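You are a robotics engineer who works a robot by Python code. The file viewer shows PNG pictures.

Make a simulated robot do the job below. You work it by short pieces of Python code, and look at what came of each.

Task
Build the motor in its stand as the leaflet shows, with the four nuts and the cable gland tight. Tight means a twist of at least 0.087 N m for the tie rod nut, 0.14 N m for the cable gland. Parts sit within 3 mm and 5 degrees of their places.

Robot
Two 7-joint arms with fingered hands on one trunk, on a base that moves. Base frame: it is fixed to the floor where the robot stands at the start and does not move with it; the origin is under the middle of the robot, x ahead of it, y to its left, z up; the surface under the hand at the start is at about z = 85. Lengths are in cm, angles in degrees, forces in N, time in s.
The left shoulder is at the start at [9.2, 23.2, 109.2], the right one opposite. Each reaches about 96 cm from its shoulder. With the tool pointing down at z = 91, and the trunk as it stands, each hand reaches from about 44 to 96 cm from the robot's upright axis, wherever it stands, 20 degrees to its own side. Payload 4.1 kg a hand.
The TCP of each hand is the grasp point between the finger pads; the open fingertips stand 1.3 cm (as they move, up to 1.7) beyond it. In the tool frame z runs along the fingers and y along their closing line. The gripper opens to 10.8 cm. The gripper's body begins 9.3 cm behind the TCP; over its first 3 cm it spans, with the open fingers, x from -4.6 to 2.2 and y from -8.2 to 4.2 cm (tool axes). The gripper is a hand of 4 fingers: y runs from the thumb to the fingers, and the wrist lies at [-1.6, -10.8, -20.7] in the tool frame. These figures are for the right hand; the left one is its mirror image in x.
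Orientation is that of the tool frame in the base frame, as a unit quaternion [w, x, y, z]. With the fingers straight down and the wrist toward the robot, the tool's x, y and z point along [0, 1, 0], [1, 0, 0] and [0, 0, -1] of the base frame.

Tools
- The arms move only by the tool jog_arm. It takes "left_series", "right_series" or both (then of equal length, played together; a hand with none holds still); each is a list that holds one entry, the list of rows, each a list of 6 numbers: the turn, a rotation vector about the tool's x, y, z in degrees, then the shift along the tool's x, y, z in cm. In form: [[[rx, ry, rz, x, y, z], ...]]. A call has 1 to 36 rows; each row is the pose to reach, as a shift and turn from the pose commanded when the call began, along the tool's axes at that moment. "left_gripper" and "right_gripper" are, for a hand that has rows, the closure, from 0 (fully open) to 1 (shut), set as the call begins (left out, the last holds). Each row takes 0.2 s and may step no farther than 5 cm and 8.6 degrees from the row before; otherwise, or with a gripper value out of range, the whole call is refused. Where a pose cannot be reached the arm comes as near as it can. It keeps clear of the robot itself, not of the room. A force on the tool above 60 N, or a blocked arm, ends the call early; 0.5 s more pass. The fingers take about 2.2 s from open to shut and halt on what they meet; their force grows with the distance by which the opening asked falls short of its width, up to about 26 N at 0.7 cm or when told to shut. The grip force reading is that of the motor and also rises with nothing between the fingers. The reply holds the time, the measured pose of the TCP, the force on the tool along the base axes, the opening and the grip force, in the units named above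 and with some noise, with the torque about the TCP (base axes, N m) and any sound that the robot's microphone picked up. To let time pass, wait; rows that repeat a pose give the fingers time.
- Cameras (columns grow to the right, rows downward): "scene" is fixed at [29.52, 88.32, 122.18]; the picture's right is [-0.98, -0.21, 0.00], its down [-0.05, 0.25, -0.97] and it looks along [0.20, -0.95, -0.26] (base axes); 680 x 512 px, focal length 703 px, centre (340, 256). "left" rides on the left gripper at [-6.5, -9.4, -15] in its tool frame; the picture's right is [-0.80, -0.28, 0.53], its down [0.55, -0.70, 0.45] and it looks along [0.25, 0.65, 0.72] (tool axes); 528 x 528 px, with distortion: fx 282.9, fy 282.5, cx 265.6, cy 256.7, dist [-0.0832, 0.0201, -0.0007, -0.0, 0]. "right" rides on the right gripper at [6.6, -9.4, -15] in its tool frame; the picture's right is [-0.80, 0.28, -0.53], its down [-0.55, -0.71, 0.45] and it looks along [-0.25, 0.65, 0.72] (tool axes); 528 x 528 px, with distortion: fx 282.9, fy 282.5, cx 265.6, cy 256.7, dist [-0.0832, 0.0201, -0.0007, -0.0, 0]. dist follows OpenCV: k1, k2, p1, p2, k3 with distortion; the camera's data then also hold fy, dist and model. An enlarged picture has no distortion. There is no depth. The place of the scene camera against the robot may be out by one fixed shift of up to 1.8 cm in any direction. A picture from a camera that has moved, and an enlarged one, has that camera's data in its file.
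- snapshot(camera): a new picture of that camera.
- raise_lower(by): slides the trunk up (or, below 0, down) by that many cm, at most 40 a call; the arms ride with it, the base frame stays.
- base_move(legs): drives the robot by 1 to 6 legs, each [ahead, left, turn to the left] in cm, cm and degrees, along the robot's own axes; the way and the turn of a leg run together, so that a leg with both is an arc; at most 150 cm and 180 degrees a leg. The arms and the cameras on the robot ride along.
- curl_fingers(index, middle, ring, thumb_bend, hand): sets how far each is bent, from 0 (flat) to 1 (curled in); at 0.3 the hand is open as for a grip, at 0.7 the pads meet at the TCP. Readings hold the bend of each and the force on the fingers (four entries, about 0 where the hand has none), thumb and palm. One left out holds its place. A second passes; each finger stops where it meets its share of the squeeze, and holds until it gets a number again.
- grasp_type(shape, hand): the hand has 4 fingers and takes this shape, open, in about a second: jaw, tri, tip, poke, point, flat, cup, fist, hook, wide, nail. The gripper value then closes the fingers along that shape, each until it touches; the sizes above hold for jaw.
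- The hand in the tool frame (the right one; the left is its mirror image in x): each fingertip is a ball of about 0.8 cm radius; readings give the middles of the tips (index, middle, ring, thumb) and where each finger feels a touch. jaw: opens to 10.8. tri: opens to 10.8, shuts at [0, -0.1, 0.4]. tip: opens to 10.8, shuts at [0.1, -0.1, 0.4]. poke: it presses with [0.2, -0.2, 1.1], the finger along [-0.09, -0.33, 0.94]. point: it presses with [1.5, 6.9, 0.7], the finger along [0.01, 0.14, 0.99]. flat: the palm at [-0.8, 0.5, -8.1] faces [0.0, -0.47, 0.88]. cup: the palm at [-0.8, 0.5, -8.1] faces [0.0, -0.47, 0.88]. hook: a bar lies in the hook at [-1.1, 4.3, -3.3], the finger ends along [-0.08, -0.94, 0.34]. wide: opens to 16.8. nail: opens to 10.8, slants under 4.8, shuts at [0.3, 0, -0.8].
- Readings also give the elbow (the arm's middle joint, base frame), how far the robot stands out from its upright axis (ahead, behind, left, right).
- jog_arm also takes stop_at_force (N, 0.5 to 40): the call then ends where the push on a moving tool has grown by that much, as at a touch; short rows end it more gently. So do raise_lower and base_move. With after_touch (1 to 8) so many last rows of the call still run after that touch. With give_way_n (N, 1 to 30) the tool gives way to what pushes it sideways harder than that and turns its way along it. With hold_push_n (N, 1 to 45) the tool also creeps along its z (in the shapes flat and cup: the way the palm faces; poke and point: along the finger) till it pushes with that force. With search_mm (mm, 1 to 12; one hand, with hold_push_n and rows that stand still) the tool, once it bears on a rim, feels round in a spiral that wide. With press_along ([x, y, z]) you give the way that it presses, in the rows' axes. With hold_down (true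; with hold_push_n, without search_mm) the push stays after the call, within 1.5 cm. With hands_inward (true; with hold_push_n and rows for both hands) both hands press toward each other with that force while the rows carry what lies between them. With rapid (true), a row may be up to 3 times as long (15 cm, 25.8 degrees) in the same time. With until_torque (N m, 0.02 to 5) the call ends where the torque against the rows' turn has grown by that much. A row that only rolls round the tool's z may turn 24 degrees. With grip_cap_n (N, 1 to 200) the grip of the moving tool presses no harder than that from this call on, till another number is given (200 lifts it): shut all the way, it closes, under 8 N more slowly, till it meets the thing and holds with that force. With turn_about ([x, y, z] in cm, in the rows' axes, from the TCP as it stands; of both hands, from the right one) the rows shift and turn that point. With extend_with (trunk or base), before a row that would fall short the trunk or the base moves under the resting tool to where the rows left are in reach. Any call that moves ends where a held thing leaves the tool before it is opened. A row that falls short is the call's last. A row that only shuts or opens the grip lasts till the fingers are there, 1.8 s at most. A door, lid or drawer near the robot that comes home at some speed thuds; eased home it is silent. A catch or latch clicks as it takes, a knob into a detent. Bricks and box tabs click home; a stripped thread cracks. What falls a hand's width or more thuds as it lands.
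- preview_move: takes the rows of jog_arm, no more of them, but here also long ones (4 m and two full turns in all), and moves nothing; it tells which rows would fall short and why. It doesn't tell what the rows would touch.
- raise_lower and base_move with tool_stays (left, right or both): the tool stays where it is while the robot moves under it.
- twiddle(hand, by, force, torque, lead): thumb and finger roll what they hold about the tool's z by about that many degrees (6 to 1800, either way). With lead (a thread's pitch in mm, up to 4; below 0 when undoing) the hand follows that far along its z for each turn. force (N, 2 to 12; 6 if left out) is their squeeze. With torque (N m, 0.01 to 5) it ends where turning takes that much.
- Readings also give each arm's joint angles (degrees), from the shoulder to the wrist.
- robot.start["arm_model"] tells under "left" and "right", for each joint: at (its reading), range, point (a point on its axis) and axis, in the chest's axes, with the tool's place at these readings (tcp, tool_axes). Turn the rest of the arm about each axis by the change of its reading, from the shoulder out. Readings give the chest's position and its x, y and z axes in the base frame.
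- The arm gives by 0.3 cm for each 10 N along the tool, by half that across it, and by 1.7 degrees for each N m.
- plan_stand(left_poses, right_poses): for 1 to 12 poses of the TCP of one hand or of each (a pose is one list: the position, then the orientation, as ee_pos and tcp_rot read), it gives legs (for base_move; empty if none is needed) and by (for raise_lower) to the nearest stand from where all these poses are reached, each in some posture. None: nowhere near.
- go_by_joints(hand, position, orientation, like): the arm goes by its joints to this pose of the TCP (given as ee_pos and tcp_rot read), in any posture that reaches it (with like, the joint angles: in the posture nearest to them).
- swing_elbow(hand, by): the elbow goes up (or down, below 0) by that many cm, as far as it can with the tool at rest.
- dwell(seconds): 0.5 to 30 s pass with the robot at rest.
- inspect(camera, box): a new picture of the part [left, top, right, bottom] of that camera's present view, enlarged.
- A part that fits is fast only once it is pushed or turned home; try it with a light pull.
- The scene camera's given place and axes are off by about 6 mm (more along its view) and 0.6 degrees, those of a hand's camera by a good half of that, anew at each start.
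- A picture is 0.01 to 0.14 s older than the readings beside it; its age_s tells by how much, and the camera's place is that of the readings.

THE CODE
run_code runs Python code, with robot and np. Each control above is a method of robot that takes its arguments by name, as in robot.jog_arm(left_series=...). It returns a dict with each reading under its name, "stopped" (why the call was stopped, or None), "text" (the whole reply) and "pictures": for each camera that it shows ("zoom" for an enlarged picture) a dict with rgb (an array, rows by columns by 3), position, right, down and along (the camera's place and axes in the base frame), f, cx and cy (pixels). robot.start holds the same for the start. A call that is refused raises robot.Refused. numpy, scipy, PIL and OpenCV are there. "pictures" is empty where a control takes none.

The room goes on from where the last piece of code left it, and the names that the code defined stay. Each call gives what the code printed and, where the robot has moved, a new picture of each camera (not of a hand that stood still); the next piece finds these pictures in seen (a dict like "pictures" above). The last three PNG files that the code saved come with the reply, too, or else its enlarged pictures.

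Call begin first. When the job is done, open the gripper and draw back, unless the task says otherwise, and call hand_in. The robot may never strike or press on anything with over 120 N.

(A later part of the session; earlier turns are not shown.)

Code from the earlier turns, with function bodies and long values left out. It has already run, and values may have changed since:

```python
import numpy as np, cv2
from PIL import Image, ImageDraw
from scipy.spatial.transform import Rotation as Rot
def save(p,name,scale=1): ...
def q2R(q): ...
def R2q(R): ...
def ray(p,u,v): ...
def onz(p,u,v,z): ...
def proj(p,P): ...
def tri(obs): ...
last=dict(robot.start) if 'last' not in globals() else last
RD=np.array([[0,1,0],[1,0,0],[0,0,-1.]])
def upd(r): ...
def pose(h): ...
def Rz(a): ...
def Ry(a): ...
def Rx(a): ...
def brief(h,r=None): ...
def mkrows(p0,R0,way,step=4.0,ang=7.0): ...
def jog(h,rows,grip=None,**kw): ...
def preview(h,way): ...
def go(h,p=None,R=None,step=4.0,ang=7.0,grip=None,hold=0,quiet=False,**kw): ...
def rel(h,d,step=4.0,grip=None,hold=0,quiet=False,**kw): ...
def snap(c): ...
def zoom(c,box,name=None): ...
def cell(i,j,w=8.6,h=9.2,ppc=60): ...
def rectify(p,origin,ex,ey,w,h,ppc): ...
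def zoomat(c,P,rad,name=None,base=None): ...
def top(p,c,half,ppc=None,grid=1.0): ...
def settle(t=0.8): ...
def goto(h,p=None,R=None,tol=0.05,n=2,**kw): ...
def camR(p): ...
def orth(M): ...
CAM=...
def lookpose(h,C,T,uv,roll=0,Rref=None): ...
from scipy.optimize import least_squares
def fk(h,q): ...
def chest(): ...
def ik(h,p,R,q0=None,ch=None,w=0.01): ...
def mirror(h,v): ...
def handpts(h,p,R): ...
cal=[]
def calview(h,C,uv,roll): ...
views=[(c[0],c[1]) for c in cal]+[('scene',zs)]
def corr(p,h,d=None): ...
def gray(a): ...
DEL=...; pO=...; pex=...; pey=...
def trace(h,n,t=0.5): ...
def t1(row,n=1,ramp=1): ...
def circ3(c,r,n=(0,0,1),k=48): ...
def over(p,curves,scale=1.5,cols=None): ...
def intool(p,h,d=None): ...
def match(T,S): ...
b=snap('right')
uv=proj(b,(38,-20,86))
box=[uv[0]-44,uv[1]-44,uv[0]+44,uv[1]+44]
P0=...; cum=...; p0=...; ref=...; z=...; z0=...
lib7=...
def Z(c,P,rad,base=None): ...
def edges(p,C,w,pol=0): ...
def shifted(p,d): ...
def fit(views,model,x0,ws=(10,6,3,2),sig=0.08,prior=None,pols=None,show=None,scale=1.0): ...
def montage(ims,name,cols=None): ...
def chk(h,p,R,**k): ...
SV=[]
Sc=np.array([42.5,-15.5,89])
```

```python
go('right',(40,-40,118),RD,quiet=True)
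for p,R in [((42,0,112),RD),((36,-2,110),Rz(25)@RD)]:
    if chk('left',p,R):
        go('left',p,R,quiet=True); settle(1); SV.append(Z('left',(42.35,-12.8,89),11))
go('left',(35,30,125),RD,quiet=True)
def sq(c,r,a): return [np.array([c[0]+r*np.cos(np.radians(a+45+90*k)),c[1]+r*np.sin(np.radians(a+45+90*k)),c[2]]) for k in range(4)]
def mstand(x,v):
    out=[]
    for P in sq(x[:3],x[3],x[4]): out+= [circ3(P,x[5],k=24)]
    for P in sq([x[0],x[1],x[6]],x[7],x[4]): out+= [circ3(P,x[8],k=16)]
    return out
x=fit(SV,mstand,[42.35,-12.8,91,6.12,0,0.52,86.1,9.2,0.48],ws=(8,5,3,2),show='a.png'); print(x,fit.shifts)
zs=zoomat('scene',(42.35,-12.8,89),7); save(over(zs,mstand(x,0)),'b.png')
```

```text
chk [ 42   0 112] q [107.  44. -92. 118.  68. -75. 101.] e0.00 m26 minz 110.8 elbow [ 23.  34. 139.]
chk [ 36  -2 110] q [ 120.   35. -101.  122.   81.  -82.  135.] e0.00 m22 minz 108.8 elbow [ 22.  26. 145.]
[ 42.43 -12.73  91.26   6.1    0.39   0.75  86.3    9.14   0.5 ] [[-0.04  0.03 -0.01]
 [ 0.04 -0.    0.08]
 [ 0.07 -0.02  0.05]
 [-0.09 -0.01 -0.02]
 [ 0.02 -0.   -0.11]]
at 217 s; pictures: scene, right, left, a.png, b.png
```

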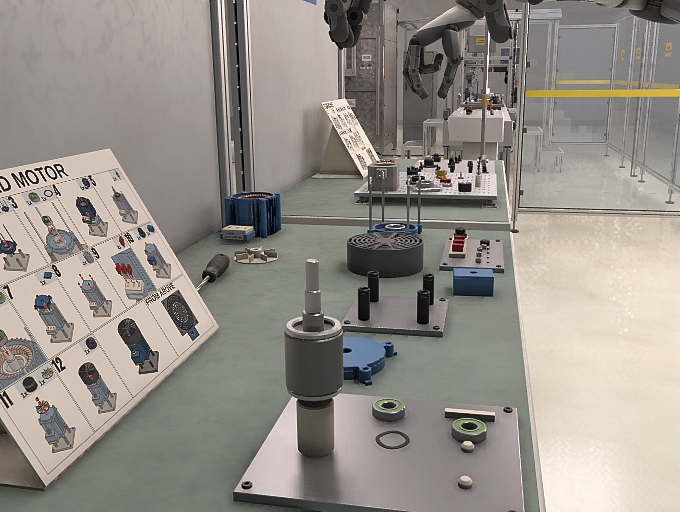

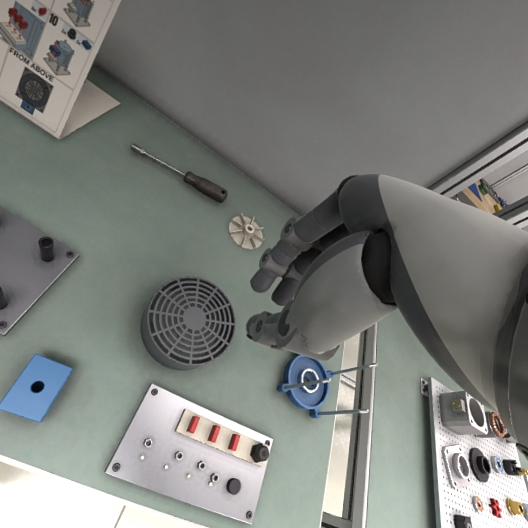

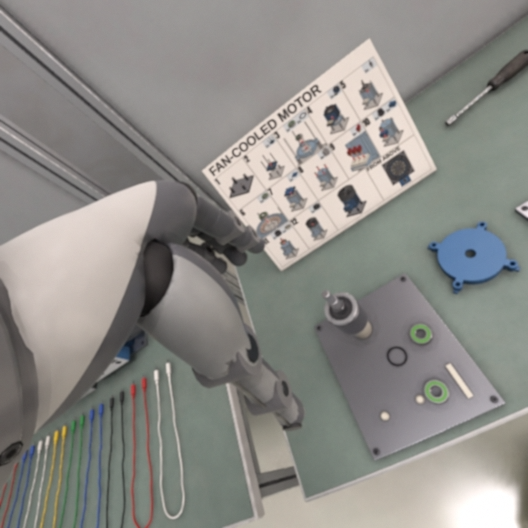

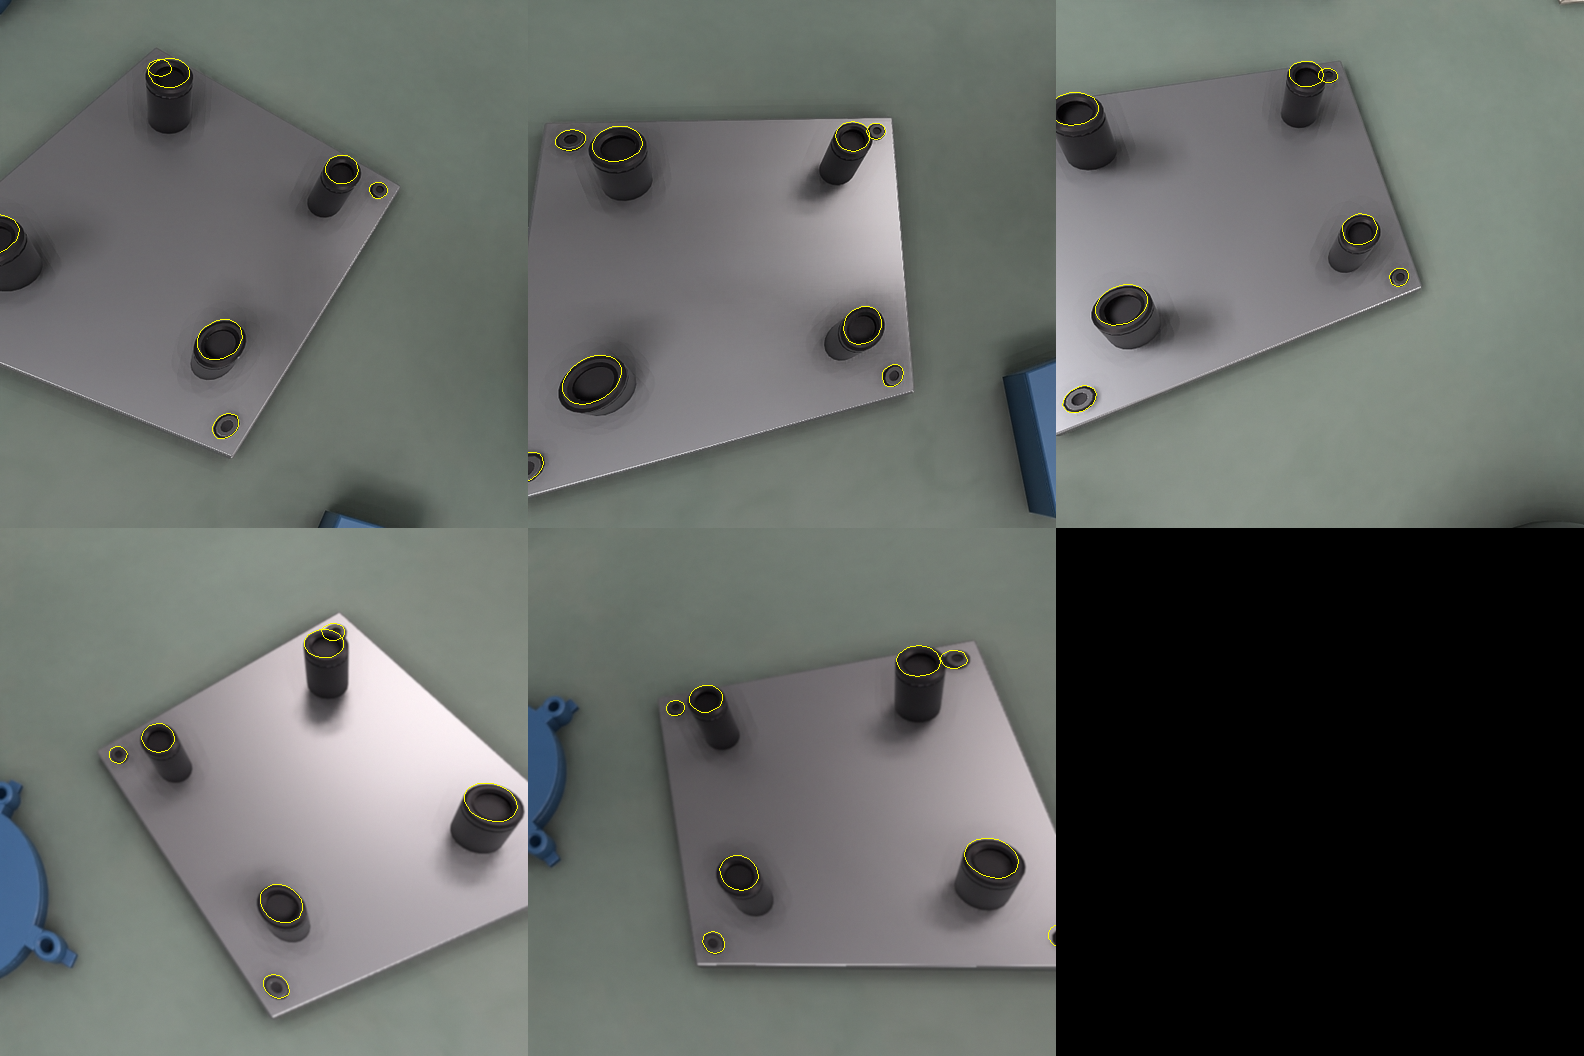

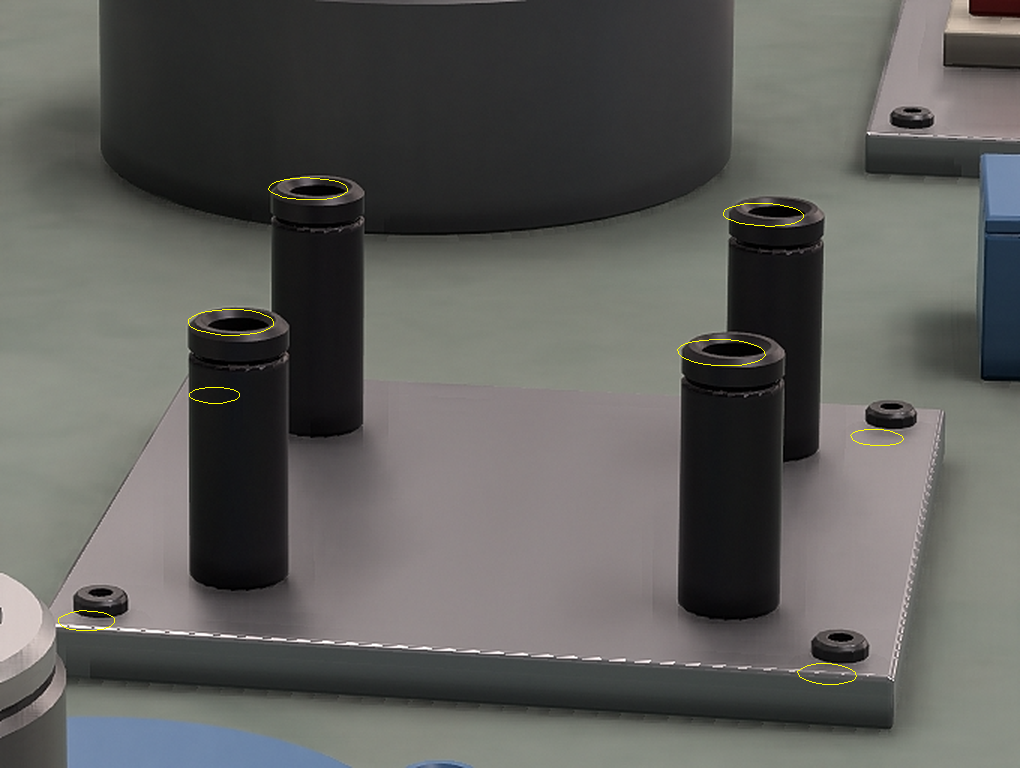

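```python
def seg(a,b,k=16,m=0.06): 
    t=np.linspace(m,1-m,k)[:,None]; return np.array(a,float)*(1-t)+np.array(b,float)*t
def rect(c,lx,ly,a,k=16):
    P=[np.array(c,float)+Rz(a)@[sx*lx/2,sy*ly/2,0] for sx,sy in [(1,1),(-1,1),(-1,-1),(1,-1)]]
    return [seg(P[i],P[(i+1)%4],k) for i in range(4)]
def mplate(x,v):
    return rect(x[:3],x[3],x[3],x[4])+[circ3(P,x[7],k=12) for P in sq([x[0],x[1],x[5]],x[6],x[4])]
x=fit(SV,mplate,[42.43,-12.73,85.9,14.9,0.3,86.2,9.17,0.2],ws=(6,4,3,2)); print(x,fit.shifts)
SVs=[shifted(v,d) for v,d in zip(SV,fit.shifts)]
def mpost(y,v): return [circ3(P,y[5],k=24) for P in sq(y[:3],y[3],y[4])]
y=fit(SVs,mpost,[42.4,-12.75,90.7,6.1,0.3,0.52],ws=(3,2),sig=0.01); print(y)
pk=[((893,678),lambda h:np.r_[x[:2],x[2]]+Rz(x[4])@[-x[3]/2,x[3]/2,0]),((943,410),lambda h:np.r_[x[:2],x[2]]+Rz(x[4])@[-x[3]/2,-x[3]/2,0])]
for k,uv in zip([0,1,2],[(101,593),(840,637),(891,407)]): pk.append((uv,lambda h,k=k:sq([x[0],x[1],h[0]],x[6],x[4])[k]))
for k,uv in zip([0,1,2,3],[(238,319),(733,345),(777,208),(318,186)]): pk.append((uv,lambda h,k=k:sq([x[0],x[1],h[1]],6.1,x[4])[k]))
zl=views[-1][1]
def rs(t):
    q=corr(zs,'scene',t[:6]); return np.r_[np.concatenate([proj(q,f(t[6:]))-((np.array(uv)+.5)/1.5-.5) for uv,f in pk]),t[:3]/0.6,t[3:6]/0.8]
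s=least_squares(rs,np.r_[np.zeros(6),86.2,90.9]); print(s.x,s.fun)
DEL['scene']=s.x[:6]
G0=gray(rectify(corr(views[0][1],'right'),pO,pex,pey,20,20,30)); G1=gray(rectify(corr(zl,'scene'),pO,pex,pey,20,20,30))
print(match(G0[200:400,200:400],G1)[0]/30-200/30)
```

```text
[ 42.42 -12.74  86.07  14.85   0.34  86.31   9.16   0.5 ] [[-0.09  0.02  0.03]
 [ 0.03 -0.01  0.13]
 [ 0.05 -0.05  0.03]
 [-0.06  0.02 -0.  ]
 [ 0.08  0.02 -0.18]]
[ 42.42 -12.72  90.68   6.15   0.18   0.58]
[ 0.23 -0.22  0.51  0.27  0.82  0.04 86.38 90.86] [ 0.14  0.34  0.48 -0.33 -1.43 -0.51  0.87  0.85  0.23 -0.35  2.08 -0.1  -0.96 -0.36 -2.04  0.08  0.61  0.34  0.38 -0.37  0.85  0.33  1.03  0.05]
[0.15 0.08]
at 217 s; pictures: none, as the robot has not moved
```

```python
ST=np.array([42.42,-12.73]); STyaw=0.3
def base_to(x,y,hd=0,**kw):
    bx,by,bh=last['robot x, y, heading']; d=Rz(-bh)@np.array([x-bx,y-by,0])
    r=upd(robot.base_move(legs=[[float(d[0]),float(d[1]),float(hd-bh)]],**kw)); settle(0.5); print('base',last['robot x, y, heading'],r['stopped'])
go('right',(38,-35,122),RD,quiet=True)
base_to(-14,-45)
LV=[]; Lc=np.array([51.5,-67,90])
for p,R in [((50,-78,112),RD),((44,-78,110),Rz(-20)@RD),((62,-76,112),Rz(40)@RD),((38,-72,108),RD)]:
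    if chk('right',p,R):
        go('right',p,R,quiet=True); settle(1); LV.append(Z('right',Lc,12))
montage([top(v,(51.5,-67,87.5),9,35) for v in LV],'a.png')
zsh=Z('scene',(51.5,-67,92),9); save(zsh,'b.png',1.4)
```

```text
base [-13.89, -44.01, -0.3] None
chk [ 50 -78 112] q [ 79.  84. -71. 120.  69. -65.  61.] e0.00 m24 minz 110.8 elbow [  12. -101.  131.]
chk [ 44 -78 110] q [ 83.  87. -80. 134.  61. -76.  91.] e0.00 m10 minz 108.8 elbow [  10. -101.  133.]
chk [ 62 -76 112] q [ 78.  65. -61.  82.  98. -63.  -7.] e0.00 m52 minz 110.8 elbow [ 22. -94. 127.]
chk [ 38 -72 108] q [ 40.  69. -26. 144.  57. -96.  69.] e0.01 m0 minz 106.8 elbow [  12. -101.  115.]
at 230 s; pictures: scene, right, left, a.png, b.png
```

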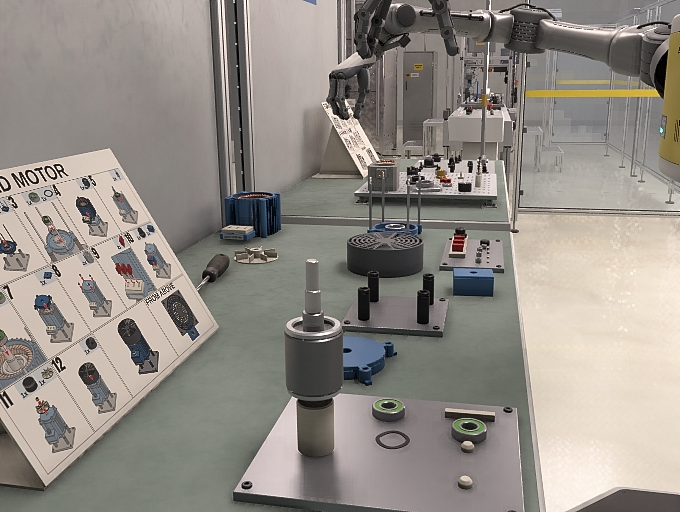

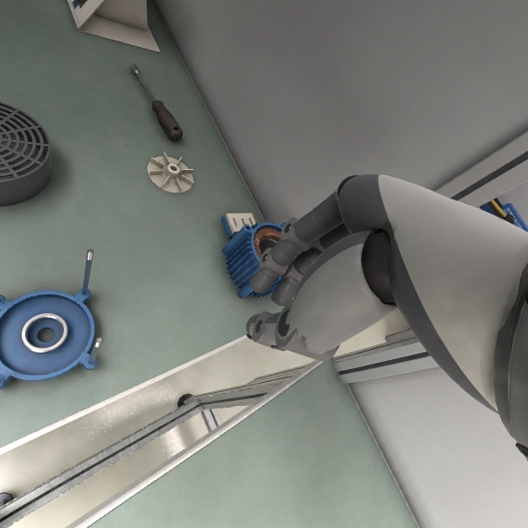

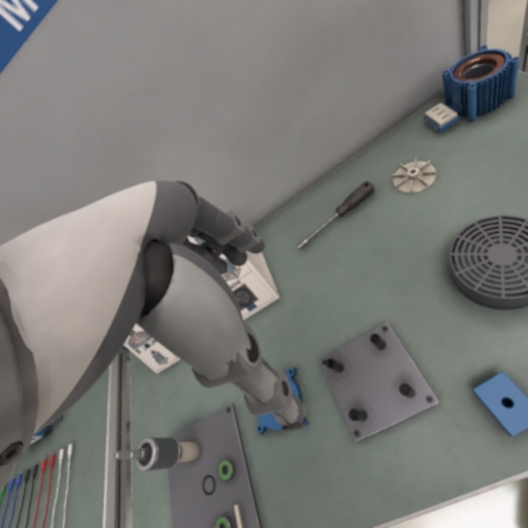

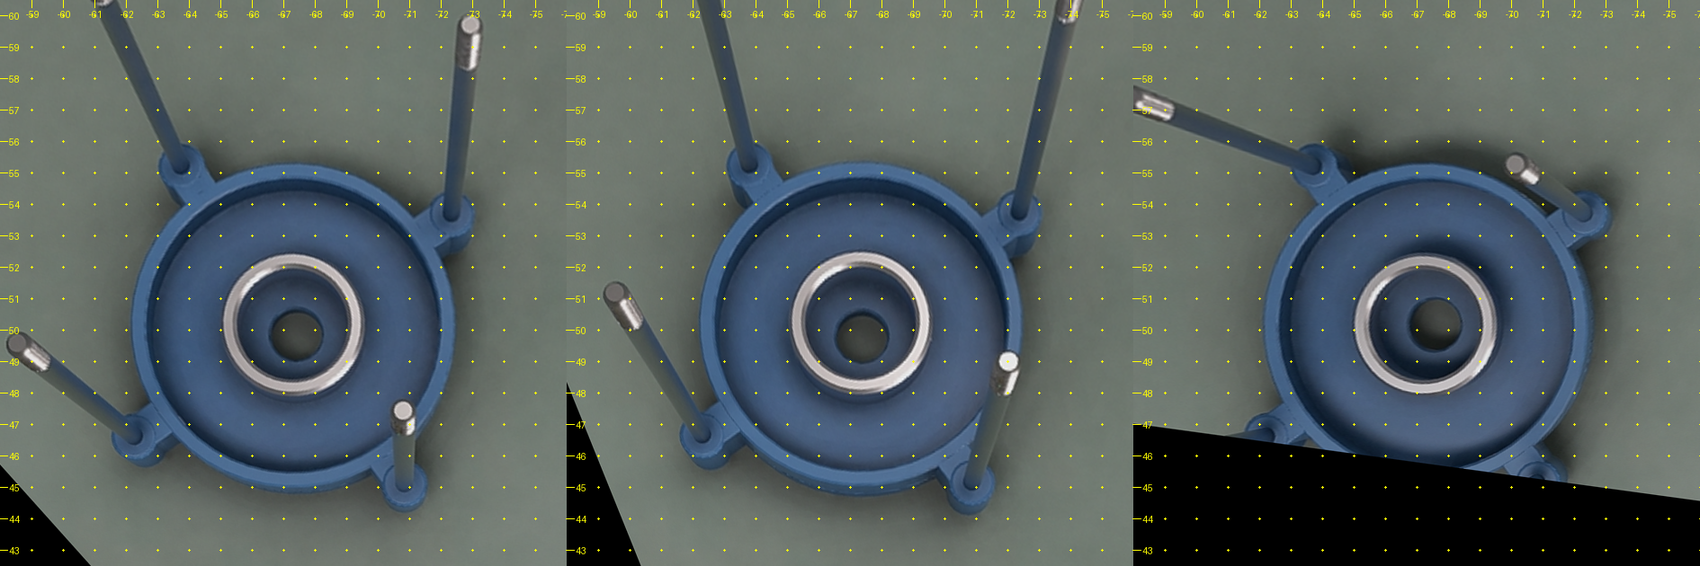

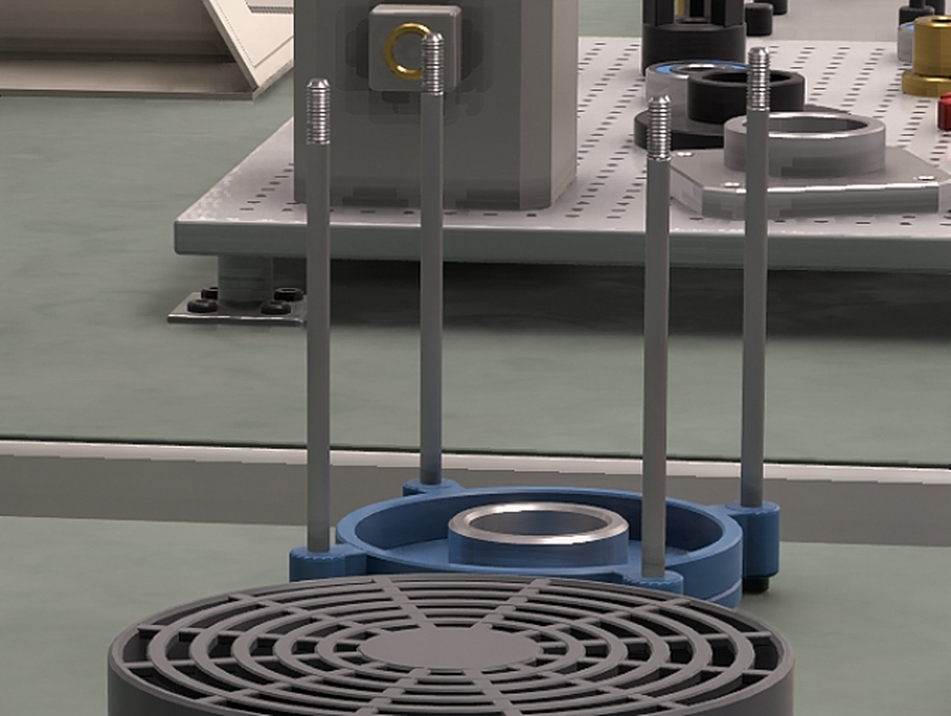

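```python
def mshield(x,v):
    return [circ3(x[:3],x[3]),circ3(x[:3],x[4])]+[circ3([x[0],x[1],x[5]],x[6],k=36)]+[circ3(P,0.27,k=10) for P in sq([x[0],x[1],x[7]],6.12,x[8])]
x=fit(LV,mshield,[50.2,-67.3,87.5,5.1,4.65,87.5,2.2,100.3,-10],ws=(10,6,3,2)); print(x,fit.shifts); SH0=x.copy()
a=over(zsh,mshield(x,0),1.0); montage([over(shifted(LV[0],fit.shifts[0]),mshield(x,0),1),a],'c.png')
go('left',(30,15,130),RD,quiet=True)
def handview(name,half=13):
    p,R=pose('right'); z=Z('scene',p+[0,0,9],half+1)
    e1=R[:,0] if abs(R[0,0])>abs(R[0,1]) else R[:,1]; e2=R[:,2]; ppc=26
    o=p-e1*half-e2*22
    im=Image.fromarray(rectify(z,o,e1,e2,2*half,25,ppc)); d=ImageDraw.Draw(im)
    for a in range(-half+1,half):
        d.text(((a+half)*ppc-3,0),str(a),fill=(255,255,0))
        for b in range(-21,3): u,v=(a+half)*ppc,(b+22)*ppc; d.ellipse([u-1,v-1,u+1,v+1],fill=(255,255,0) if a and b else (255,0,0))
    for b in range(-21,3): d.text((0,(b+22)*ppc-5),str(b),fill=(255,255,0))
    return np.array(im)
p=np.array([50,-55,112.]); az=np.degrees(np.arctan2(88.3-p[1],29.5-p[0])); print(az)
HV={}
for yaw in [az,az-90]:
    R=Rz(yaw)@RD
    if chk('right',p,R):
        go('right',p,R,quiet=True)
        upd(robot.grasp_type(shape='jaw',hand='right')); settle(); HV['jaw',round(yaw)]=handview('')
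        upd(robot.grasp_type(shape='tip',hand='right')); jog('right',[[0]*6],grip=0.68); settle(); HV['tip',round(yaw)]=handview('')
print(HV.keys()); montage(list(HV.values()),'a.png')
```

```text
[ 50.19 -67.31  87.43   4.69   4.69  87.76   2.17 100.17  -9.78] [[ 0.02 -0.01  0.01]
 [-0.03  0.03  0.01]
 [ 0.01 -0.02 -0.02]]
98.14129730897895
chk [ 50. -55. 112.] q [ 80.  51. -54.  91. 117. -78. -41.] e0.00 m37 minz 110.8 elbow [ 28. -87. 126.]
chk [ 50. -55. 112.] q [ 95.  60. -84. 121.  65. -70.  81.] e0.00 m23 minz 110.8 elbow [ 25. -89. 134.]
dict_keys([('jaw', 98), ('tip', 98), ('jaw', 8), ('tip', 8)])
at 250 s; pictures: scene, right, left, c.png, a.png
```

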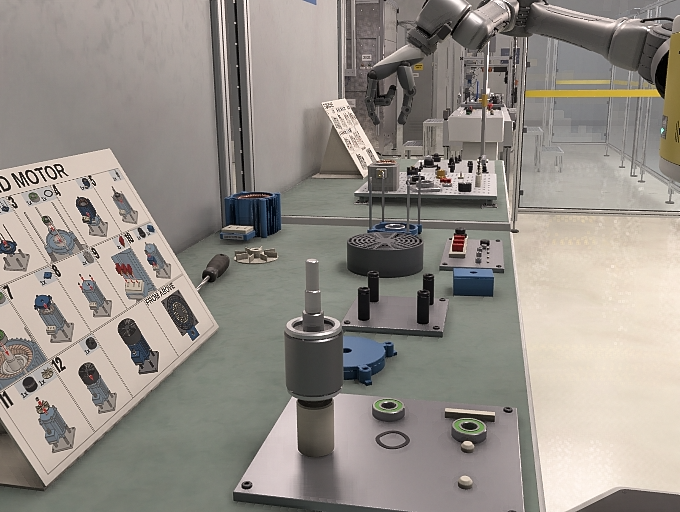

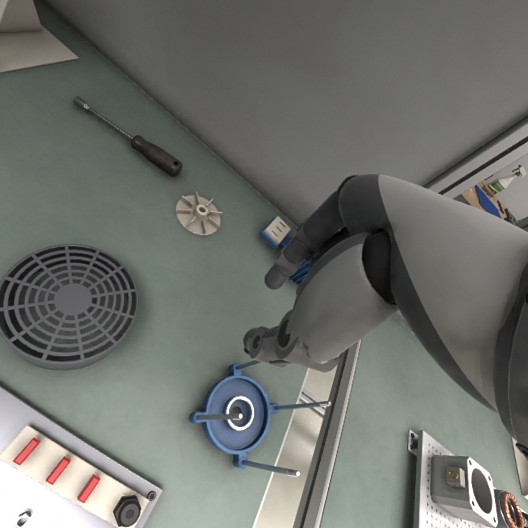

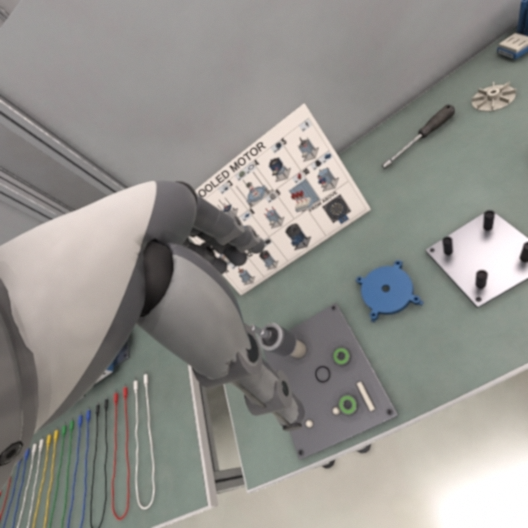

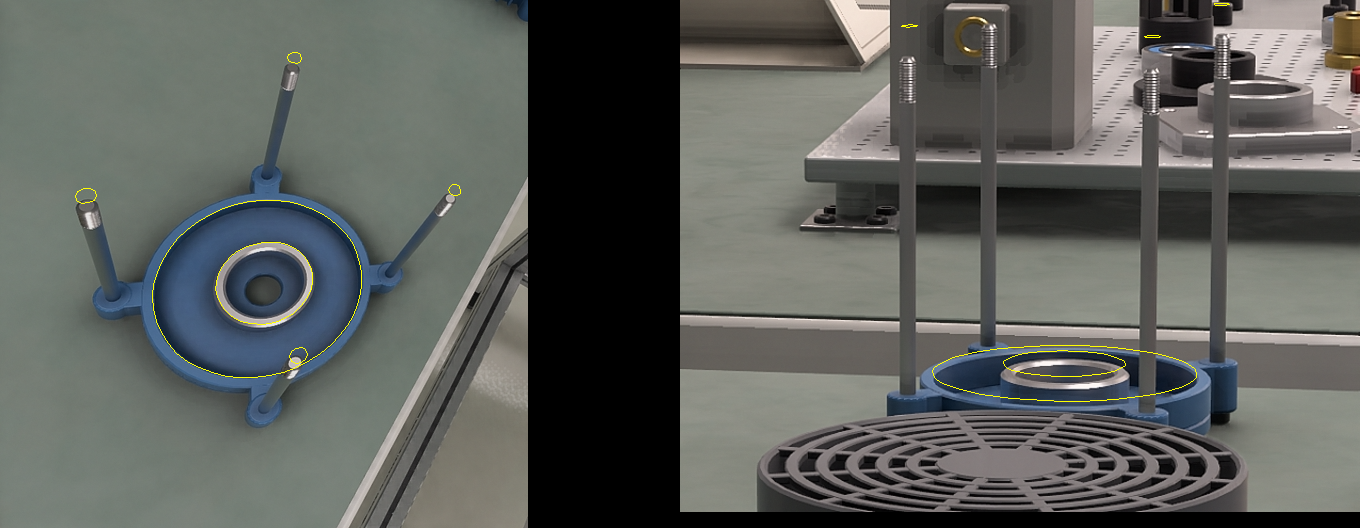

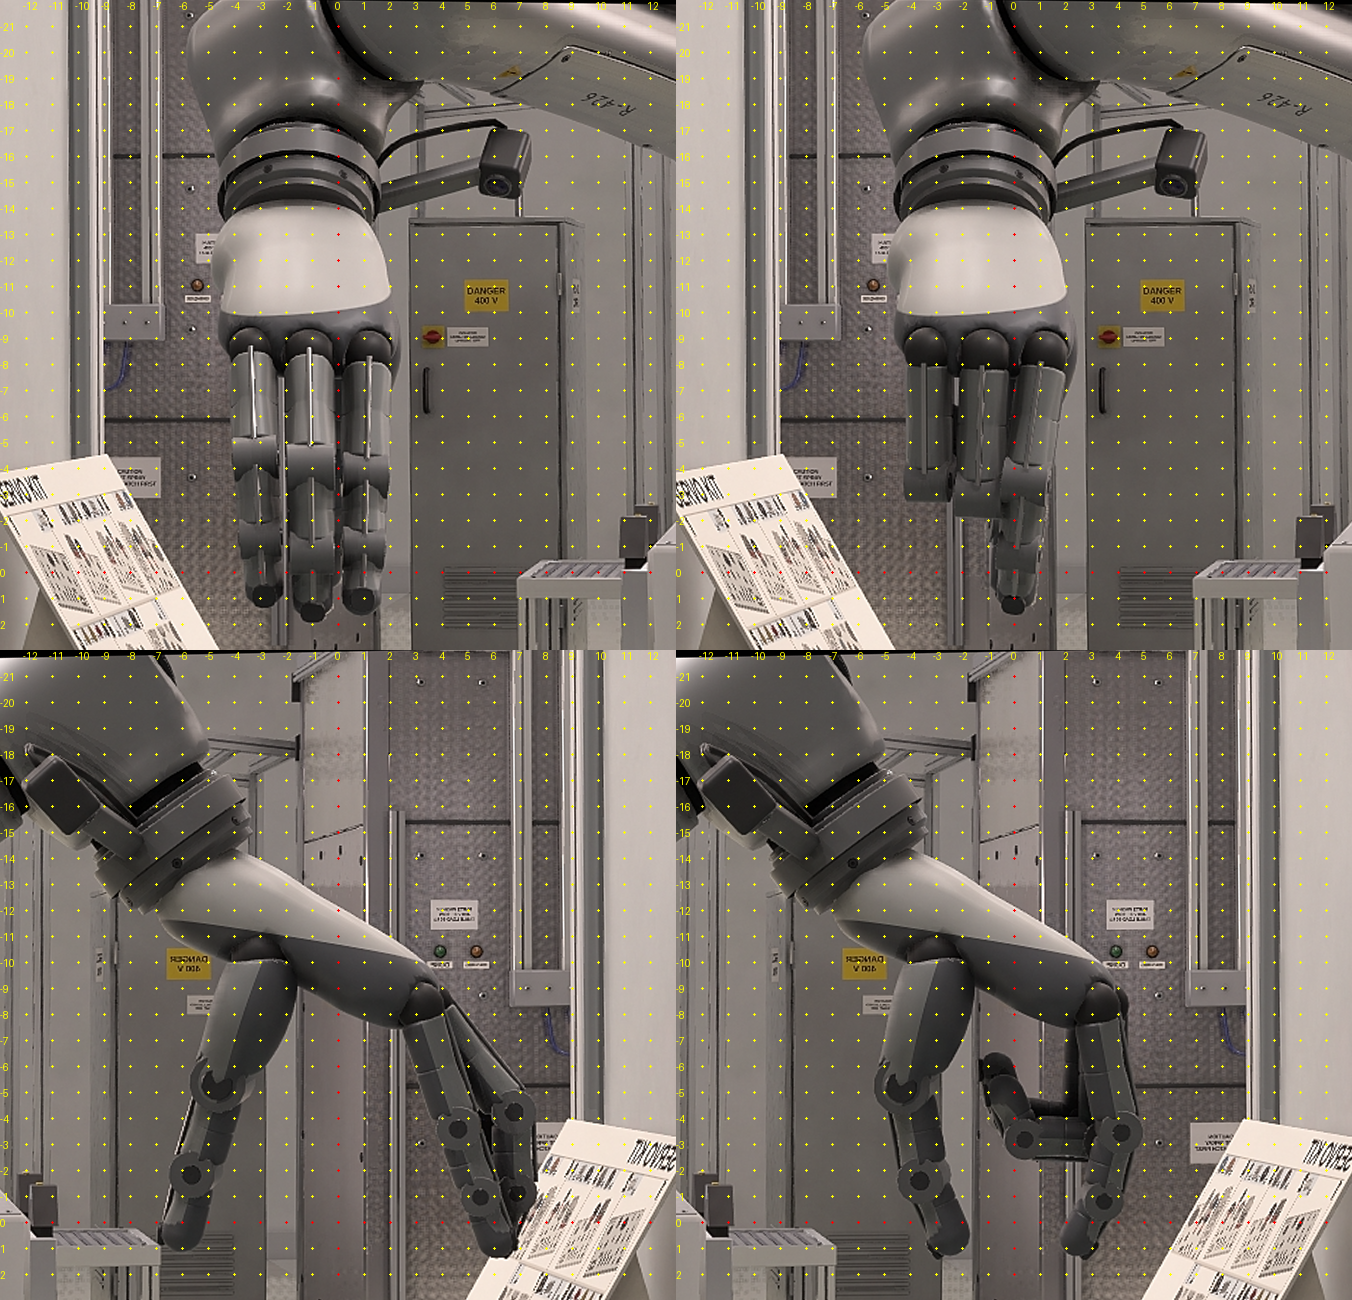

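```python
def grip(h,g,t=0.3,**kw):
    r=jog(h,[[0]*6],grip=g,**kw); r=settle(max(t,0.5)); print('grip',g,'w',r[h+'_gripper_width'],'gf',r[h+'_grip_force'],'ff',r[h+'_finger forces'],'tips',r[h+'_fingertips'],'F',r[h+'_wrist_force']); return r
def shape(h,s): r=upd(robot.grasp_type(shape=s,hand=h)); return r
def goto(h,p=None,R=None,tol=0.22,n=1,**kw):
    kw.setdefault('quiet',True)
    p0,R0=pose(h); p=p0 if p is None else np.array(p,float); R=R0 if R is None else R
    r=go(h,p,R,**kw); st=r['stopped']; settle(0.6)
    for i in range(n):
        if st: break
        p1,R1=pose(h); e=np.abs(p1-p).max(); a=np.degrees(Rot.from_matrix(R1.T@R).magnitude())
        if (e<tol and a<0.4) or e>1.5: break
        r=go(h,p1+(p-p1)*0.8,R,quiet=True); st=r['stopped']; settle(0.5)
    p1,R1=pose(h)
    print(h,'at',p1,'err',p1-p,'ang %.2f'%np.degrees(Rot.from_matrix(R1.T@R).magnitude()),'F',last[h+'_wrist_force'],'w',last[h+'_gripper_width'],'stop',st)
    return r
shape('right','wide')
for g in [0.4,0.25]: grip('right',g)
Rg=Rz(-9.8)@RD; Pg=np.array([50.19,-67.31,86.9])+Rg@[1.15,0,0]
chk('right',Pg,Rg)
goto('right',Pg+[0,0,22],Rg); goto('right',Pg+[0,0,15],Rg)
save(handview(''),'a.png')
```

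```text
grip 0.4 w 9.89 gf 0.1 ff [0.1, 0.1, 0.0, 0.1, 0.0, 0.0] tips [[0.83, 5.85, 0.4], [-0.83, 5.75, 0.46], [-2.69, 5.75, -0.03], [-0.72, -5.9, 0.18]] F [0.0, 0.0, -0.3]
grip 0.25 w 12.62 gf 0.0 ff [0.0, 0.1, 0.1, 0.0, 0.1, 0.0] tips [[0.77, 6.97, -0.15], [-0.9, 7.05, -0.15], [-2.72, 7.11, -0.54], [-0.83, -6.94, -0.32]] F [-0.2, -0.1, 0.7]
chk [ 50.39 -66.18  86.9 ] q [ 57.  57. -78. 114.  30. -72.  92.] e0.00 m30 minz 85.7 elbow [ 21. -94. 114.]
right at [ 50.45 -66.06 108.78] err [ 0.06  0.12 -0.12] ang 0.31 F [0.8, 0.1, 0.4] w 12.62 stop None
right at [ 50.38 -66.26 101.96] err [-0.01 -0.08  0.06] ang 0.51 F [0.2, 1.0, -0.1] w 12.63 stop None
at 260 s; pictures: scene, right, a.png
```

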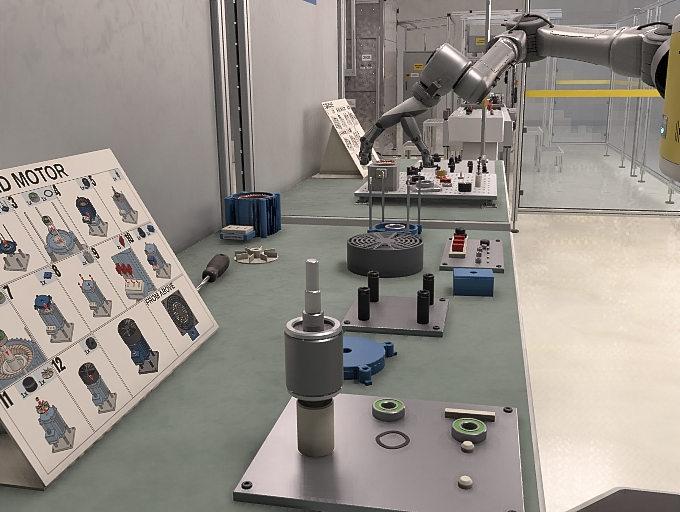

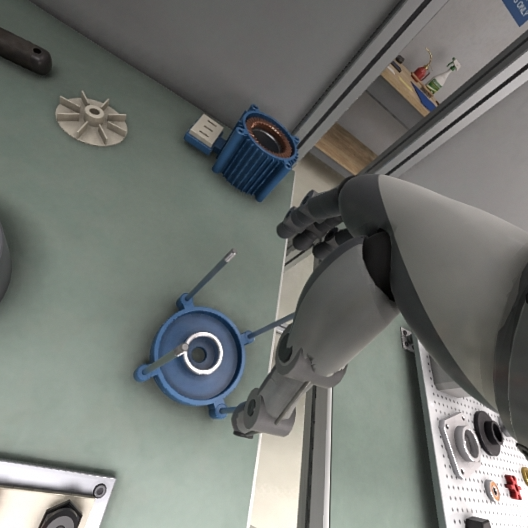

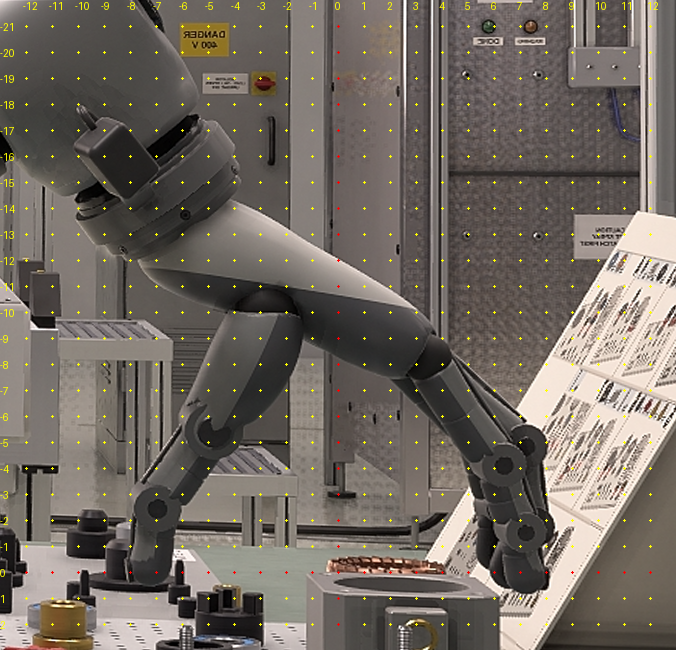

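```python
Pg[2]=87.0
r=go('right',Pg+[0,0,6],Rg,step=1.0,stop_at_force=4); settle(); brief('right')
if not r['stopped']:
    r=go('right',Pg,Rg,step=0.7,stop_at_force=4); settle(); brief('right')
z=Z('right',(50.19,-67.31,88),9); save(over(z,mshield(np.r_[SH0[:3],5.1,4.69,87.45,2.2,98.95,-9.8],0)),'a.png')
save(Z('scene',(50.19,-67.31,93),10),'b.png')
```

```text
right p [ 50.3  -66.33  93.16] z [ 0.  0. -1.] y [ 0.98 -0.17  0.  ] F [0.1, 0.7, 0.2] T [0.0, 0.03, 0.0] w 12.63 gf 0.1 ff [0.0, 0.1, 0.0, 0.0, 0.1, 0.0] stop: None
right p [ 50.31 -66.33  93.14] z [ 0.  0. -1.] y [ 0.98 -0.17  0.  ] F [-0.7, -0.1, 0.2] T [-0.03, -0.02, 0.03] w 12.63 gf 0.1 ff [0.1, 0.1, 0.0, 0.0, 0.1, 0.0] stop: None
right p [ 50.51 -65.96  87.16] z [ 0. -0. -1.] y [ 0.98 -0.17  0.  ] F [1.3, 0.0, 0.2] T [0.0, 0.0, -0.02] w 12.63 gf 0.0 ff [0.0, 0.0, 0.0, 0.0, 0.1, 0.0] stop: None
right p [ 50.49 -65.96  87.18] z [ 0. -0. -1.] y [ 0.98 -0.17  0.  ] F [0.1, 0.2, -0.3] T [-0.01, 0.05, 0.0] w 12.63 gf 0.1 ff [0.0, 0.0, 0.1, 0.0, 0.0, 0.0] stop: None
at 268 s; pictures: scene, right, a.png, b.png
```

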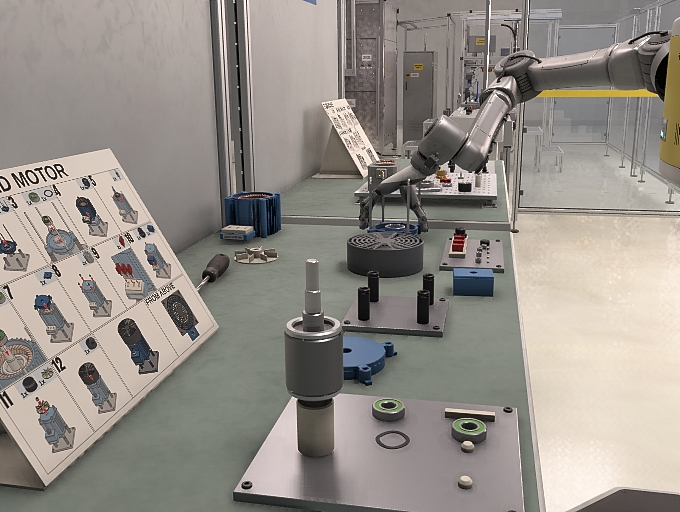

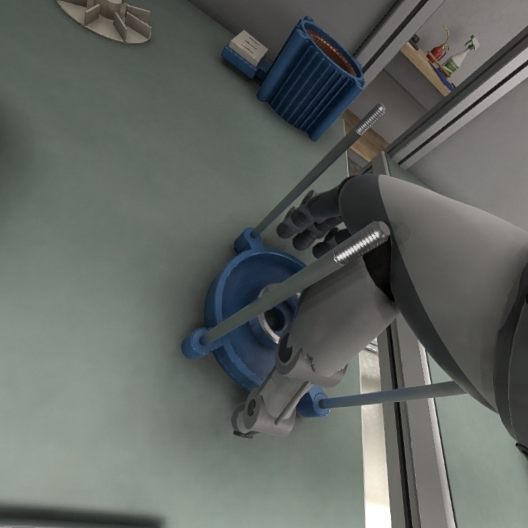

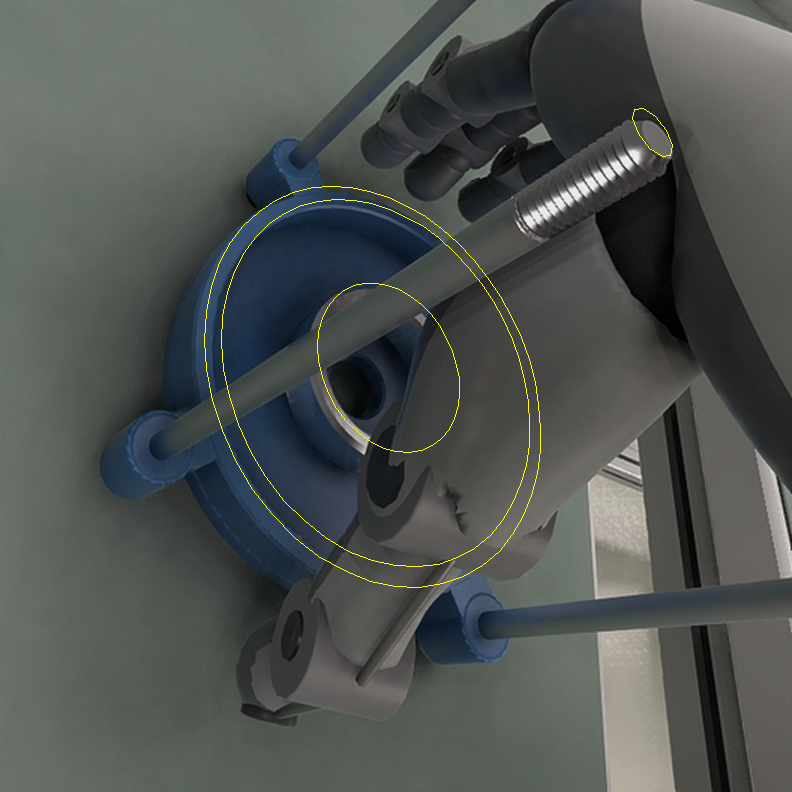

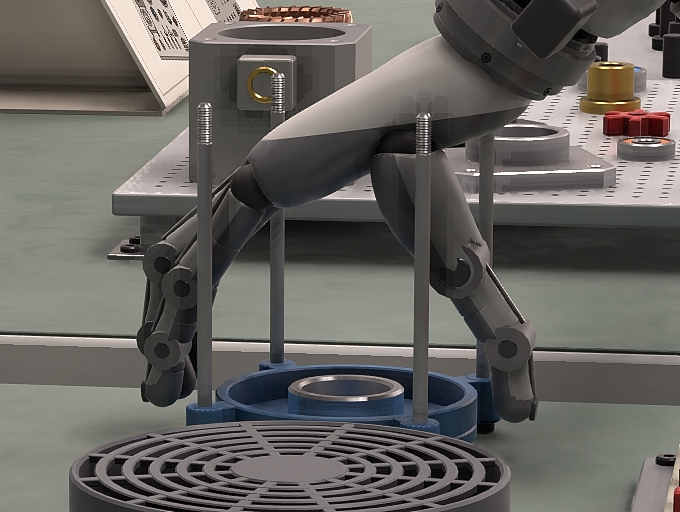

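```python
rel('right',(-0.05,-0.12,-0.3),step=0.15,stop_at_force=4); settle(); brief('right')
grip('right',0.36)
grip('right',0.6,1.0)
r=rel('right',(0,0,3),step=0.5,hold=4); r=settle(1.5); brief('right')
save(Z('scene',(50.19,-67.31,95),10),'b.png')
```

```text
right p [ 50.6  -66.14  86.82] z [ 0. -0. -1.] y [ 0.98 -0.17  0.  ] F [0.5, -0.5, 0.0] T [0.02, -0.03, 0.01] w 12.63 gf 0.1 ff [0.1, 0.0, 0.0, 0.0, 0.0, 0.0] stop: None
right p [ 50.59 -66.13  86.82] z [ 0. -0. -1.] y [ 0.98 -0.17  0.  ] F [0.6, 0.3, -0.3] T [0.0, -0.01, -0.02] w 12.63 gf 0.2 ff [0.1, 0.0, 0.0, 0.0, 0.0, 0.1] stop: None
grip 0.36 w 10.74 gf 0.1 ff [0.0, 0.0, 0.0, 0.0, 0.0, 0.0] tips [[0.94, 6.1, 0.43], [-0.87, 6.21, 0.41], [-2.72, 6.22, 0.01], [-0.72, -6.1, 0.16]] F [0.0, 0.7, 0.2]
grip 0.6 w 9.82 gf 25.7 ff [12.4, 8.0, 4.4, 0.0, 27.2, 0.0] tips [[0.89, 5.32, 0.45], [-1.04, 5.76, 0.45], [-2.78, 5.59, -0.01], [-0.65, -5.64, 0.3]] F [-3.5, 0.2, -0.1]
right p [ 50.69 -66.18  89.96] z [ 0.  0. -1.] y [ 0.98 -0.17  0.  ] F [-0.1, 0.7, -4.0] T [0.06, 0.03, -0.02] w 9.9 gf 26.3 ff [12.6, 8.5, 4.2, 0.0, 24.5, 0.1] stop: None
right p [ 50.69 -66.18  89.95] z [ 0.  0. -1.] y [ 0.98 -0.17  0.  ] F [-0.5, 0.0, -3.7] T [0.07, 0.0, 0.0] w 9.85 gf 25.9 ff [13.0, 8.5, 4.2, 0.1, 25.1, 0.0] stop: None
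at 278 s; pictures: scene, right, b.png
```

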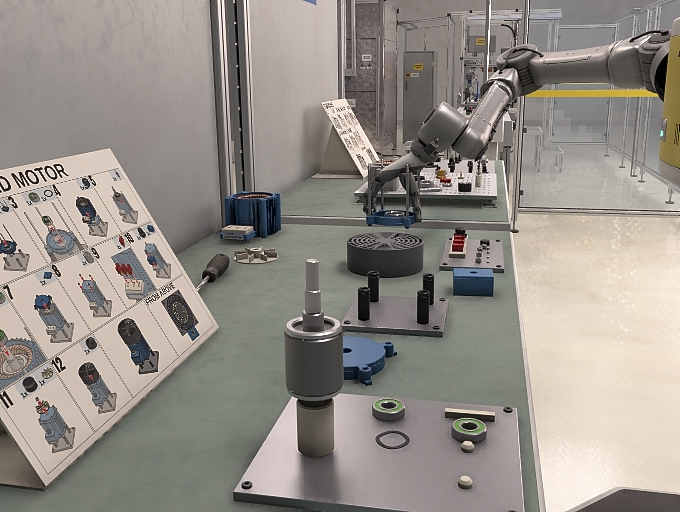

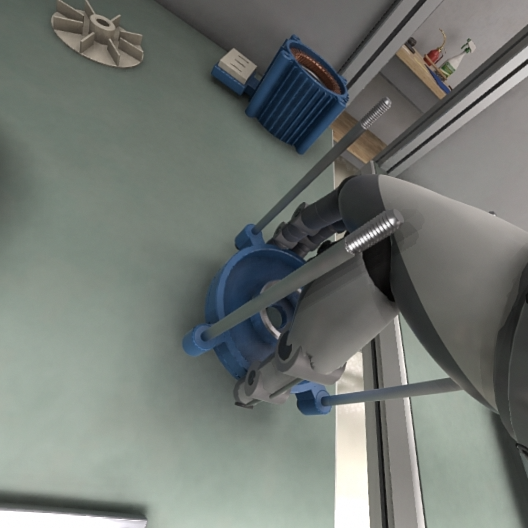

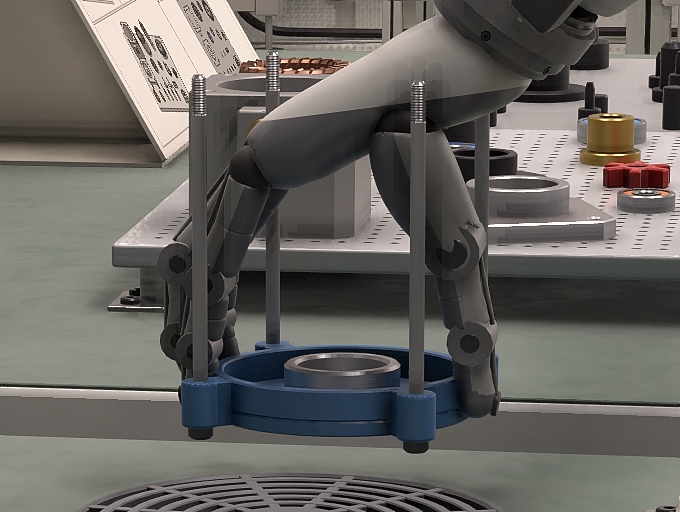

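```python
rel('right',(0,0,16),step=1.5,quiet=True)
go('right',(45,-58,106),Rz(0.3)@RD,step=2,ang=3)
base_to(-21,-3)
Rs=Rz(STyaw)@RD; Ps=np.r_[ST,92.0]-Rs@[-1.2,-0.09,0]
chk('right',Ps,Rs)
goto('right',Ps+[0,0,10],Rs,step=2); goto('right',Ps+[0,0,2],Rs,step=1)
pl,Rl=lookpose('left',(17,-2,106),(42.4,-12.7,92),(400,200),0); print(pl,handpts('left',pl,Rl)); chk('left',pl,Rl)
pl,Rl=lookpose('left',(15,-8,104),(42.4,-12.7,92),(440,200),0); print(pl,handpts('left',pl,Rl)); chk('left',pl,Rl)
print(last['right_elbow'],last['left_elbow'],pose('left')[0])
save(Z('scene',np.r_[ST,92],8),'b.png')
```

```text
right p [ 44.98 -58.24 105.72] z [-0.   -0.01 -1.  ] y [ 1.  0. -0.] F [-0.3, -0.6, -4.5] T [0.06, 0.04, 0.01] w 9.83 gf 25.9 ff [13.6, 8.5, 4.0, 0.0, 25.6, 0.0] stop: None
base [-21.66, -2.2, 0.4] None
chk [ 42.5  -11.53  92.  ] q [ 71.  50. -85. 117.  37. -74.  95.] e0.00 m27 minz 90.8 elbow [ 20. -45. 118.]
right at [ 42.47 -11.43 102.03] err [-0.03  0.1   0.03] ang 0.52 F [0.3, 0.6, -4.3] w 9.79 stop None
right at [ 42.41 -11.54  94.11] err [-0.09 -0.01  0.11] ang 0.54 F [-0.1, 0.2, -4.4] w 9.79 stop None
[31.79  1.79 94.85] [[ 39.45   1.63  96.74]
 [ 39.31   6.77  96.98]
 [ 25.77   1.52  91.1 ]
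 [ 27.87   1.12 104.37]
 [ 28.33   8.5  103.1 ]
 [ 17.05  -2.08 106.02]
 [ 14.12   7.   109.28]]
chk [31.79  1.79 94.85] q [ 45.  37. -74. 135.  -8. -94.  93.] e0.00 m9 minz 91.1 elbow [ 13.  39. 100.]
[29.49  0.88 95.73] [[ 36.62   2.41  98.76]
 [ 35.06   7.26  99.48]
 [ 24.29  -0.39  91.07]
 [ 24.74  -2.04 104.4 ]
 [ 23.35   5.32 103.95]
 [ 15.07  -8.07 104.02]
 [  9.41  -0.56 107.65]]
chk [29.49  0.88 95.73] q [  97.   23. -123.  138.   25. -115.  160.] e0.00 m0 minz 91.1 elbow [ 26.  22. 127.]
[20.98, -44.97, 123.12] [-19.63, 57.4, 133.63] [ 21.65  57.81 129.69]
at 293 s; pictures: scene, right, left, b.png
```

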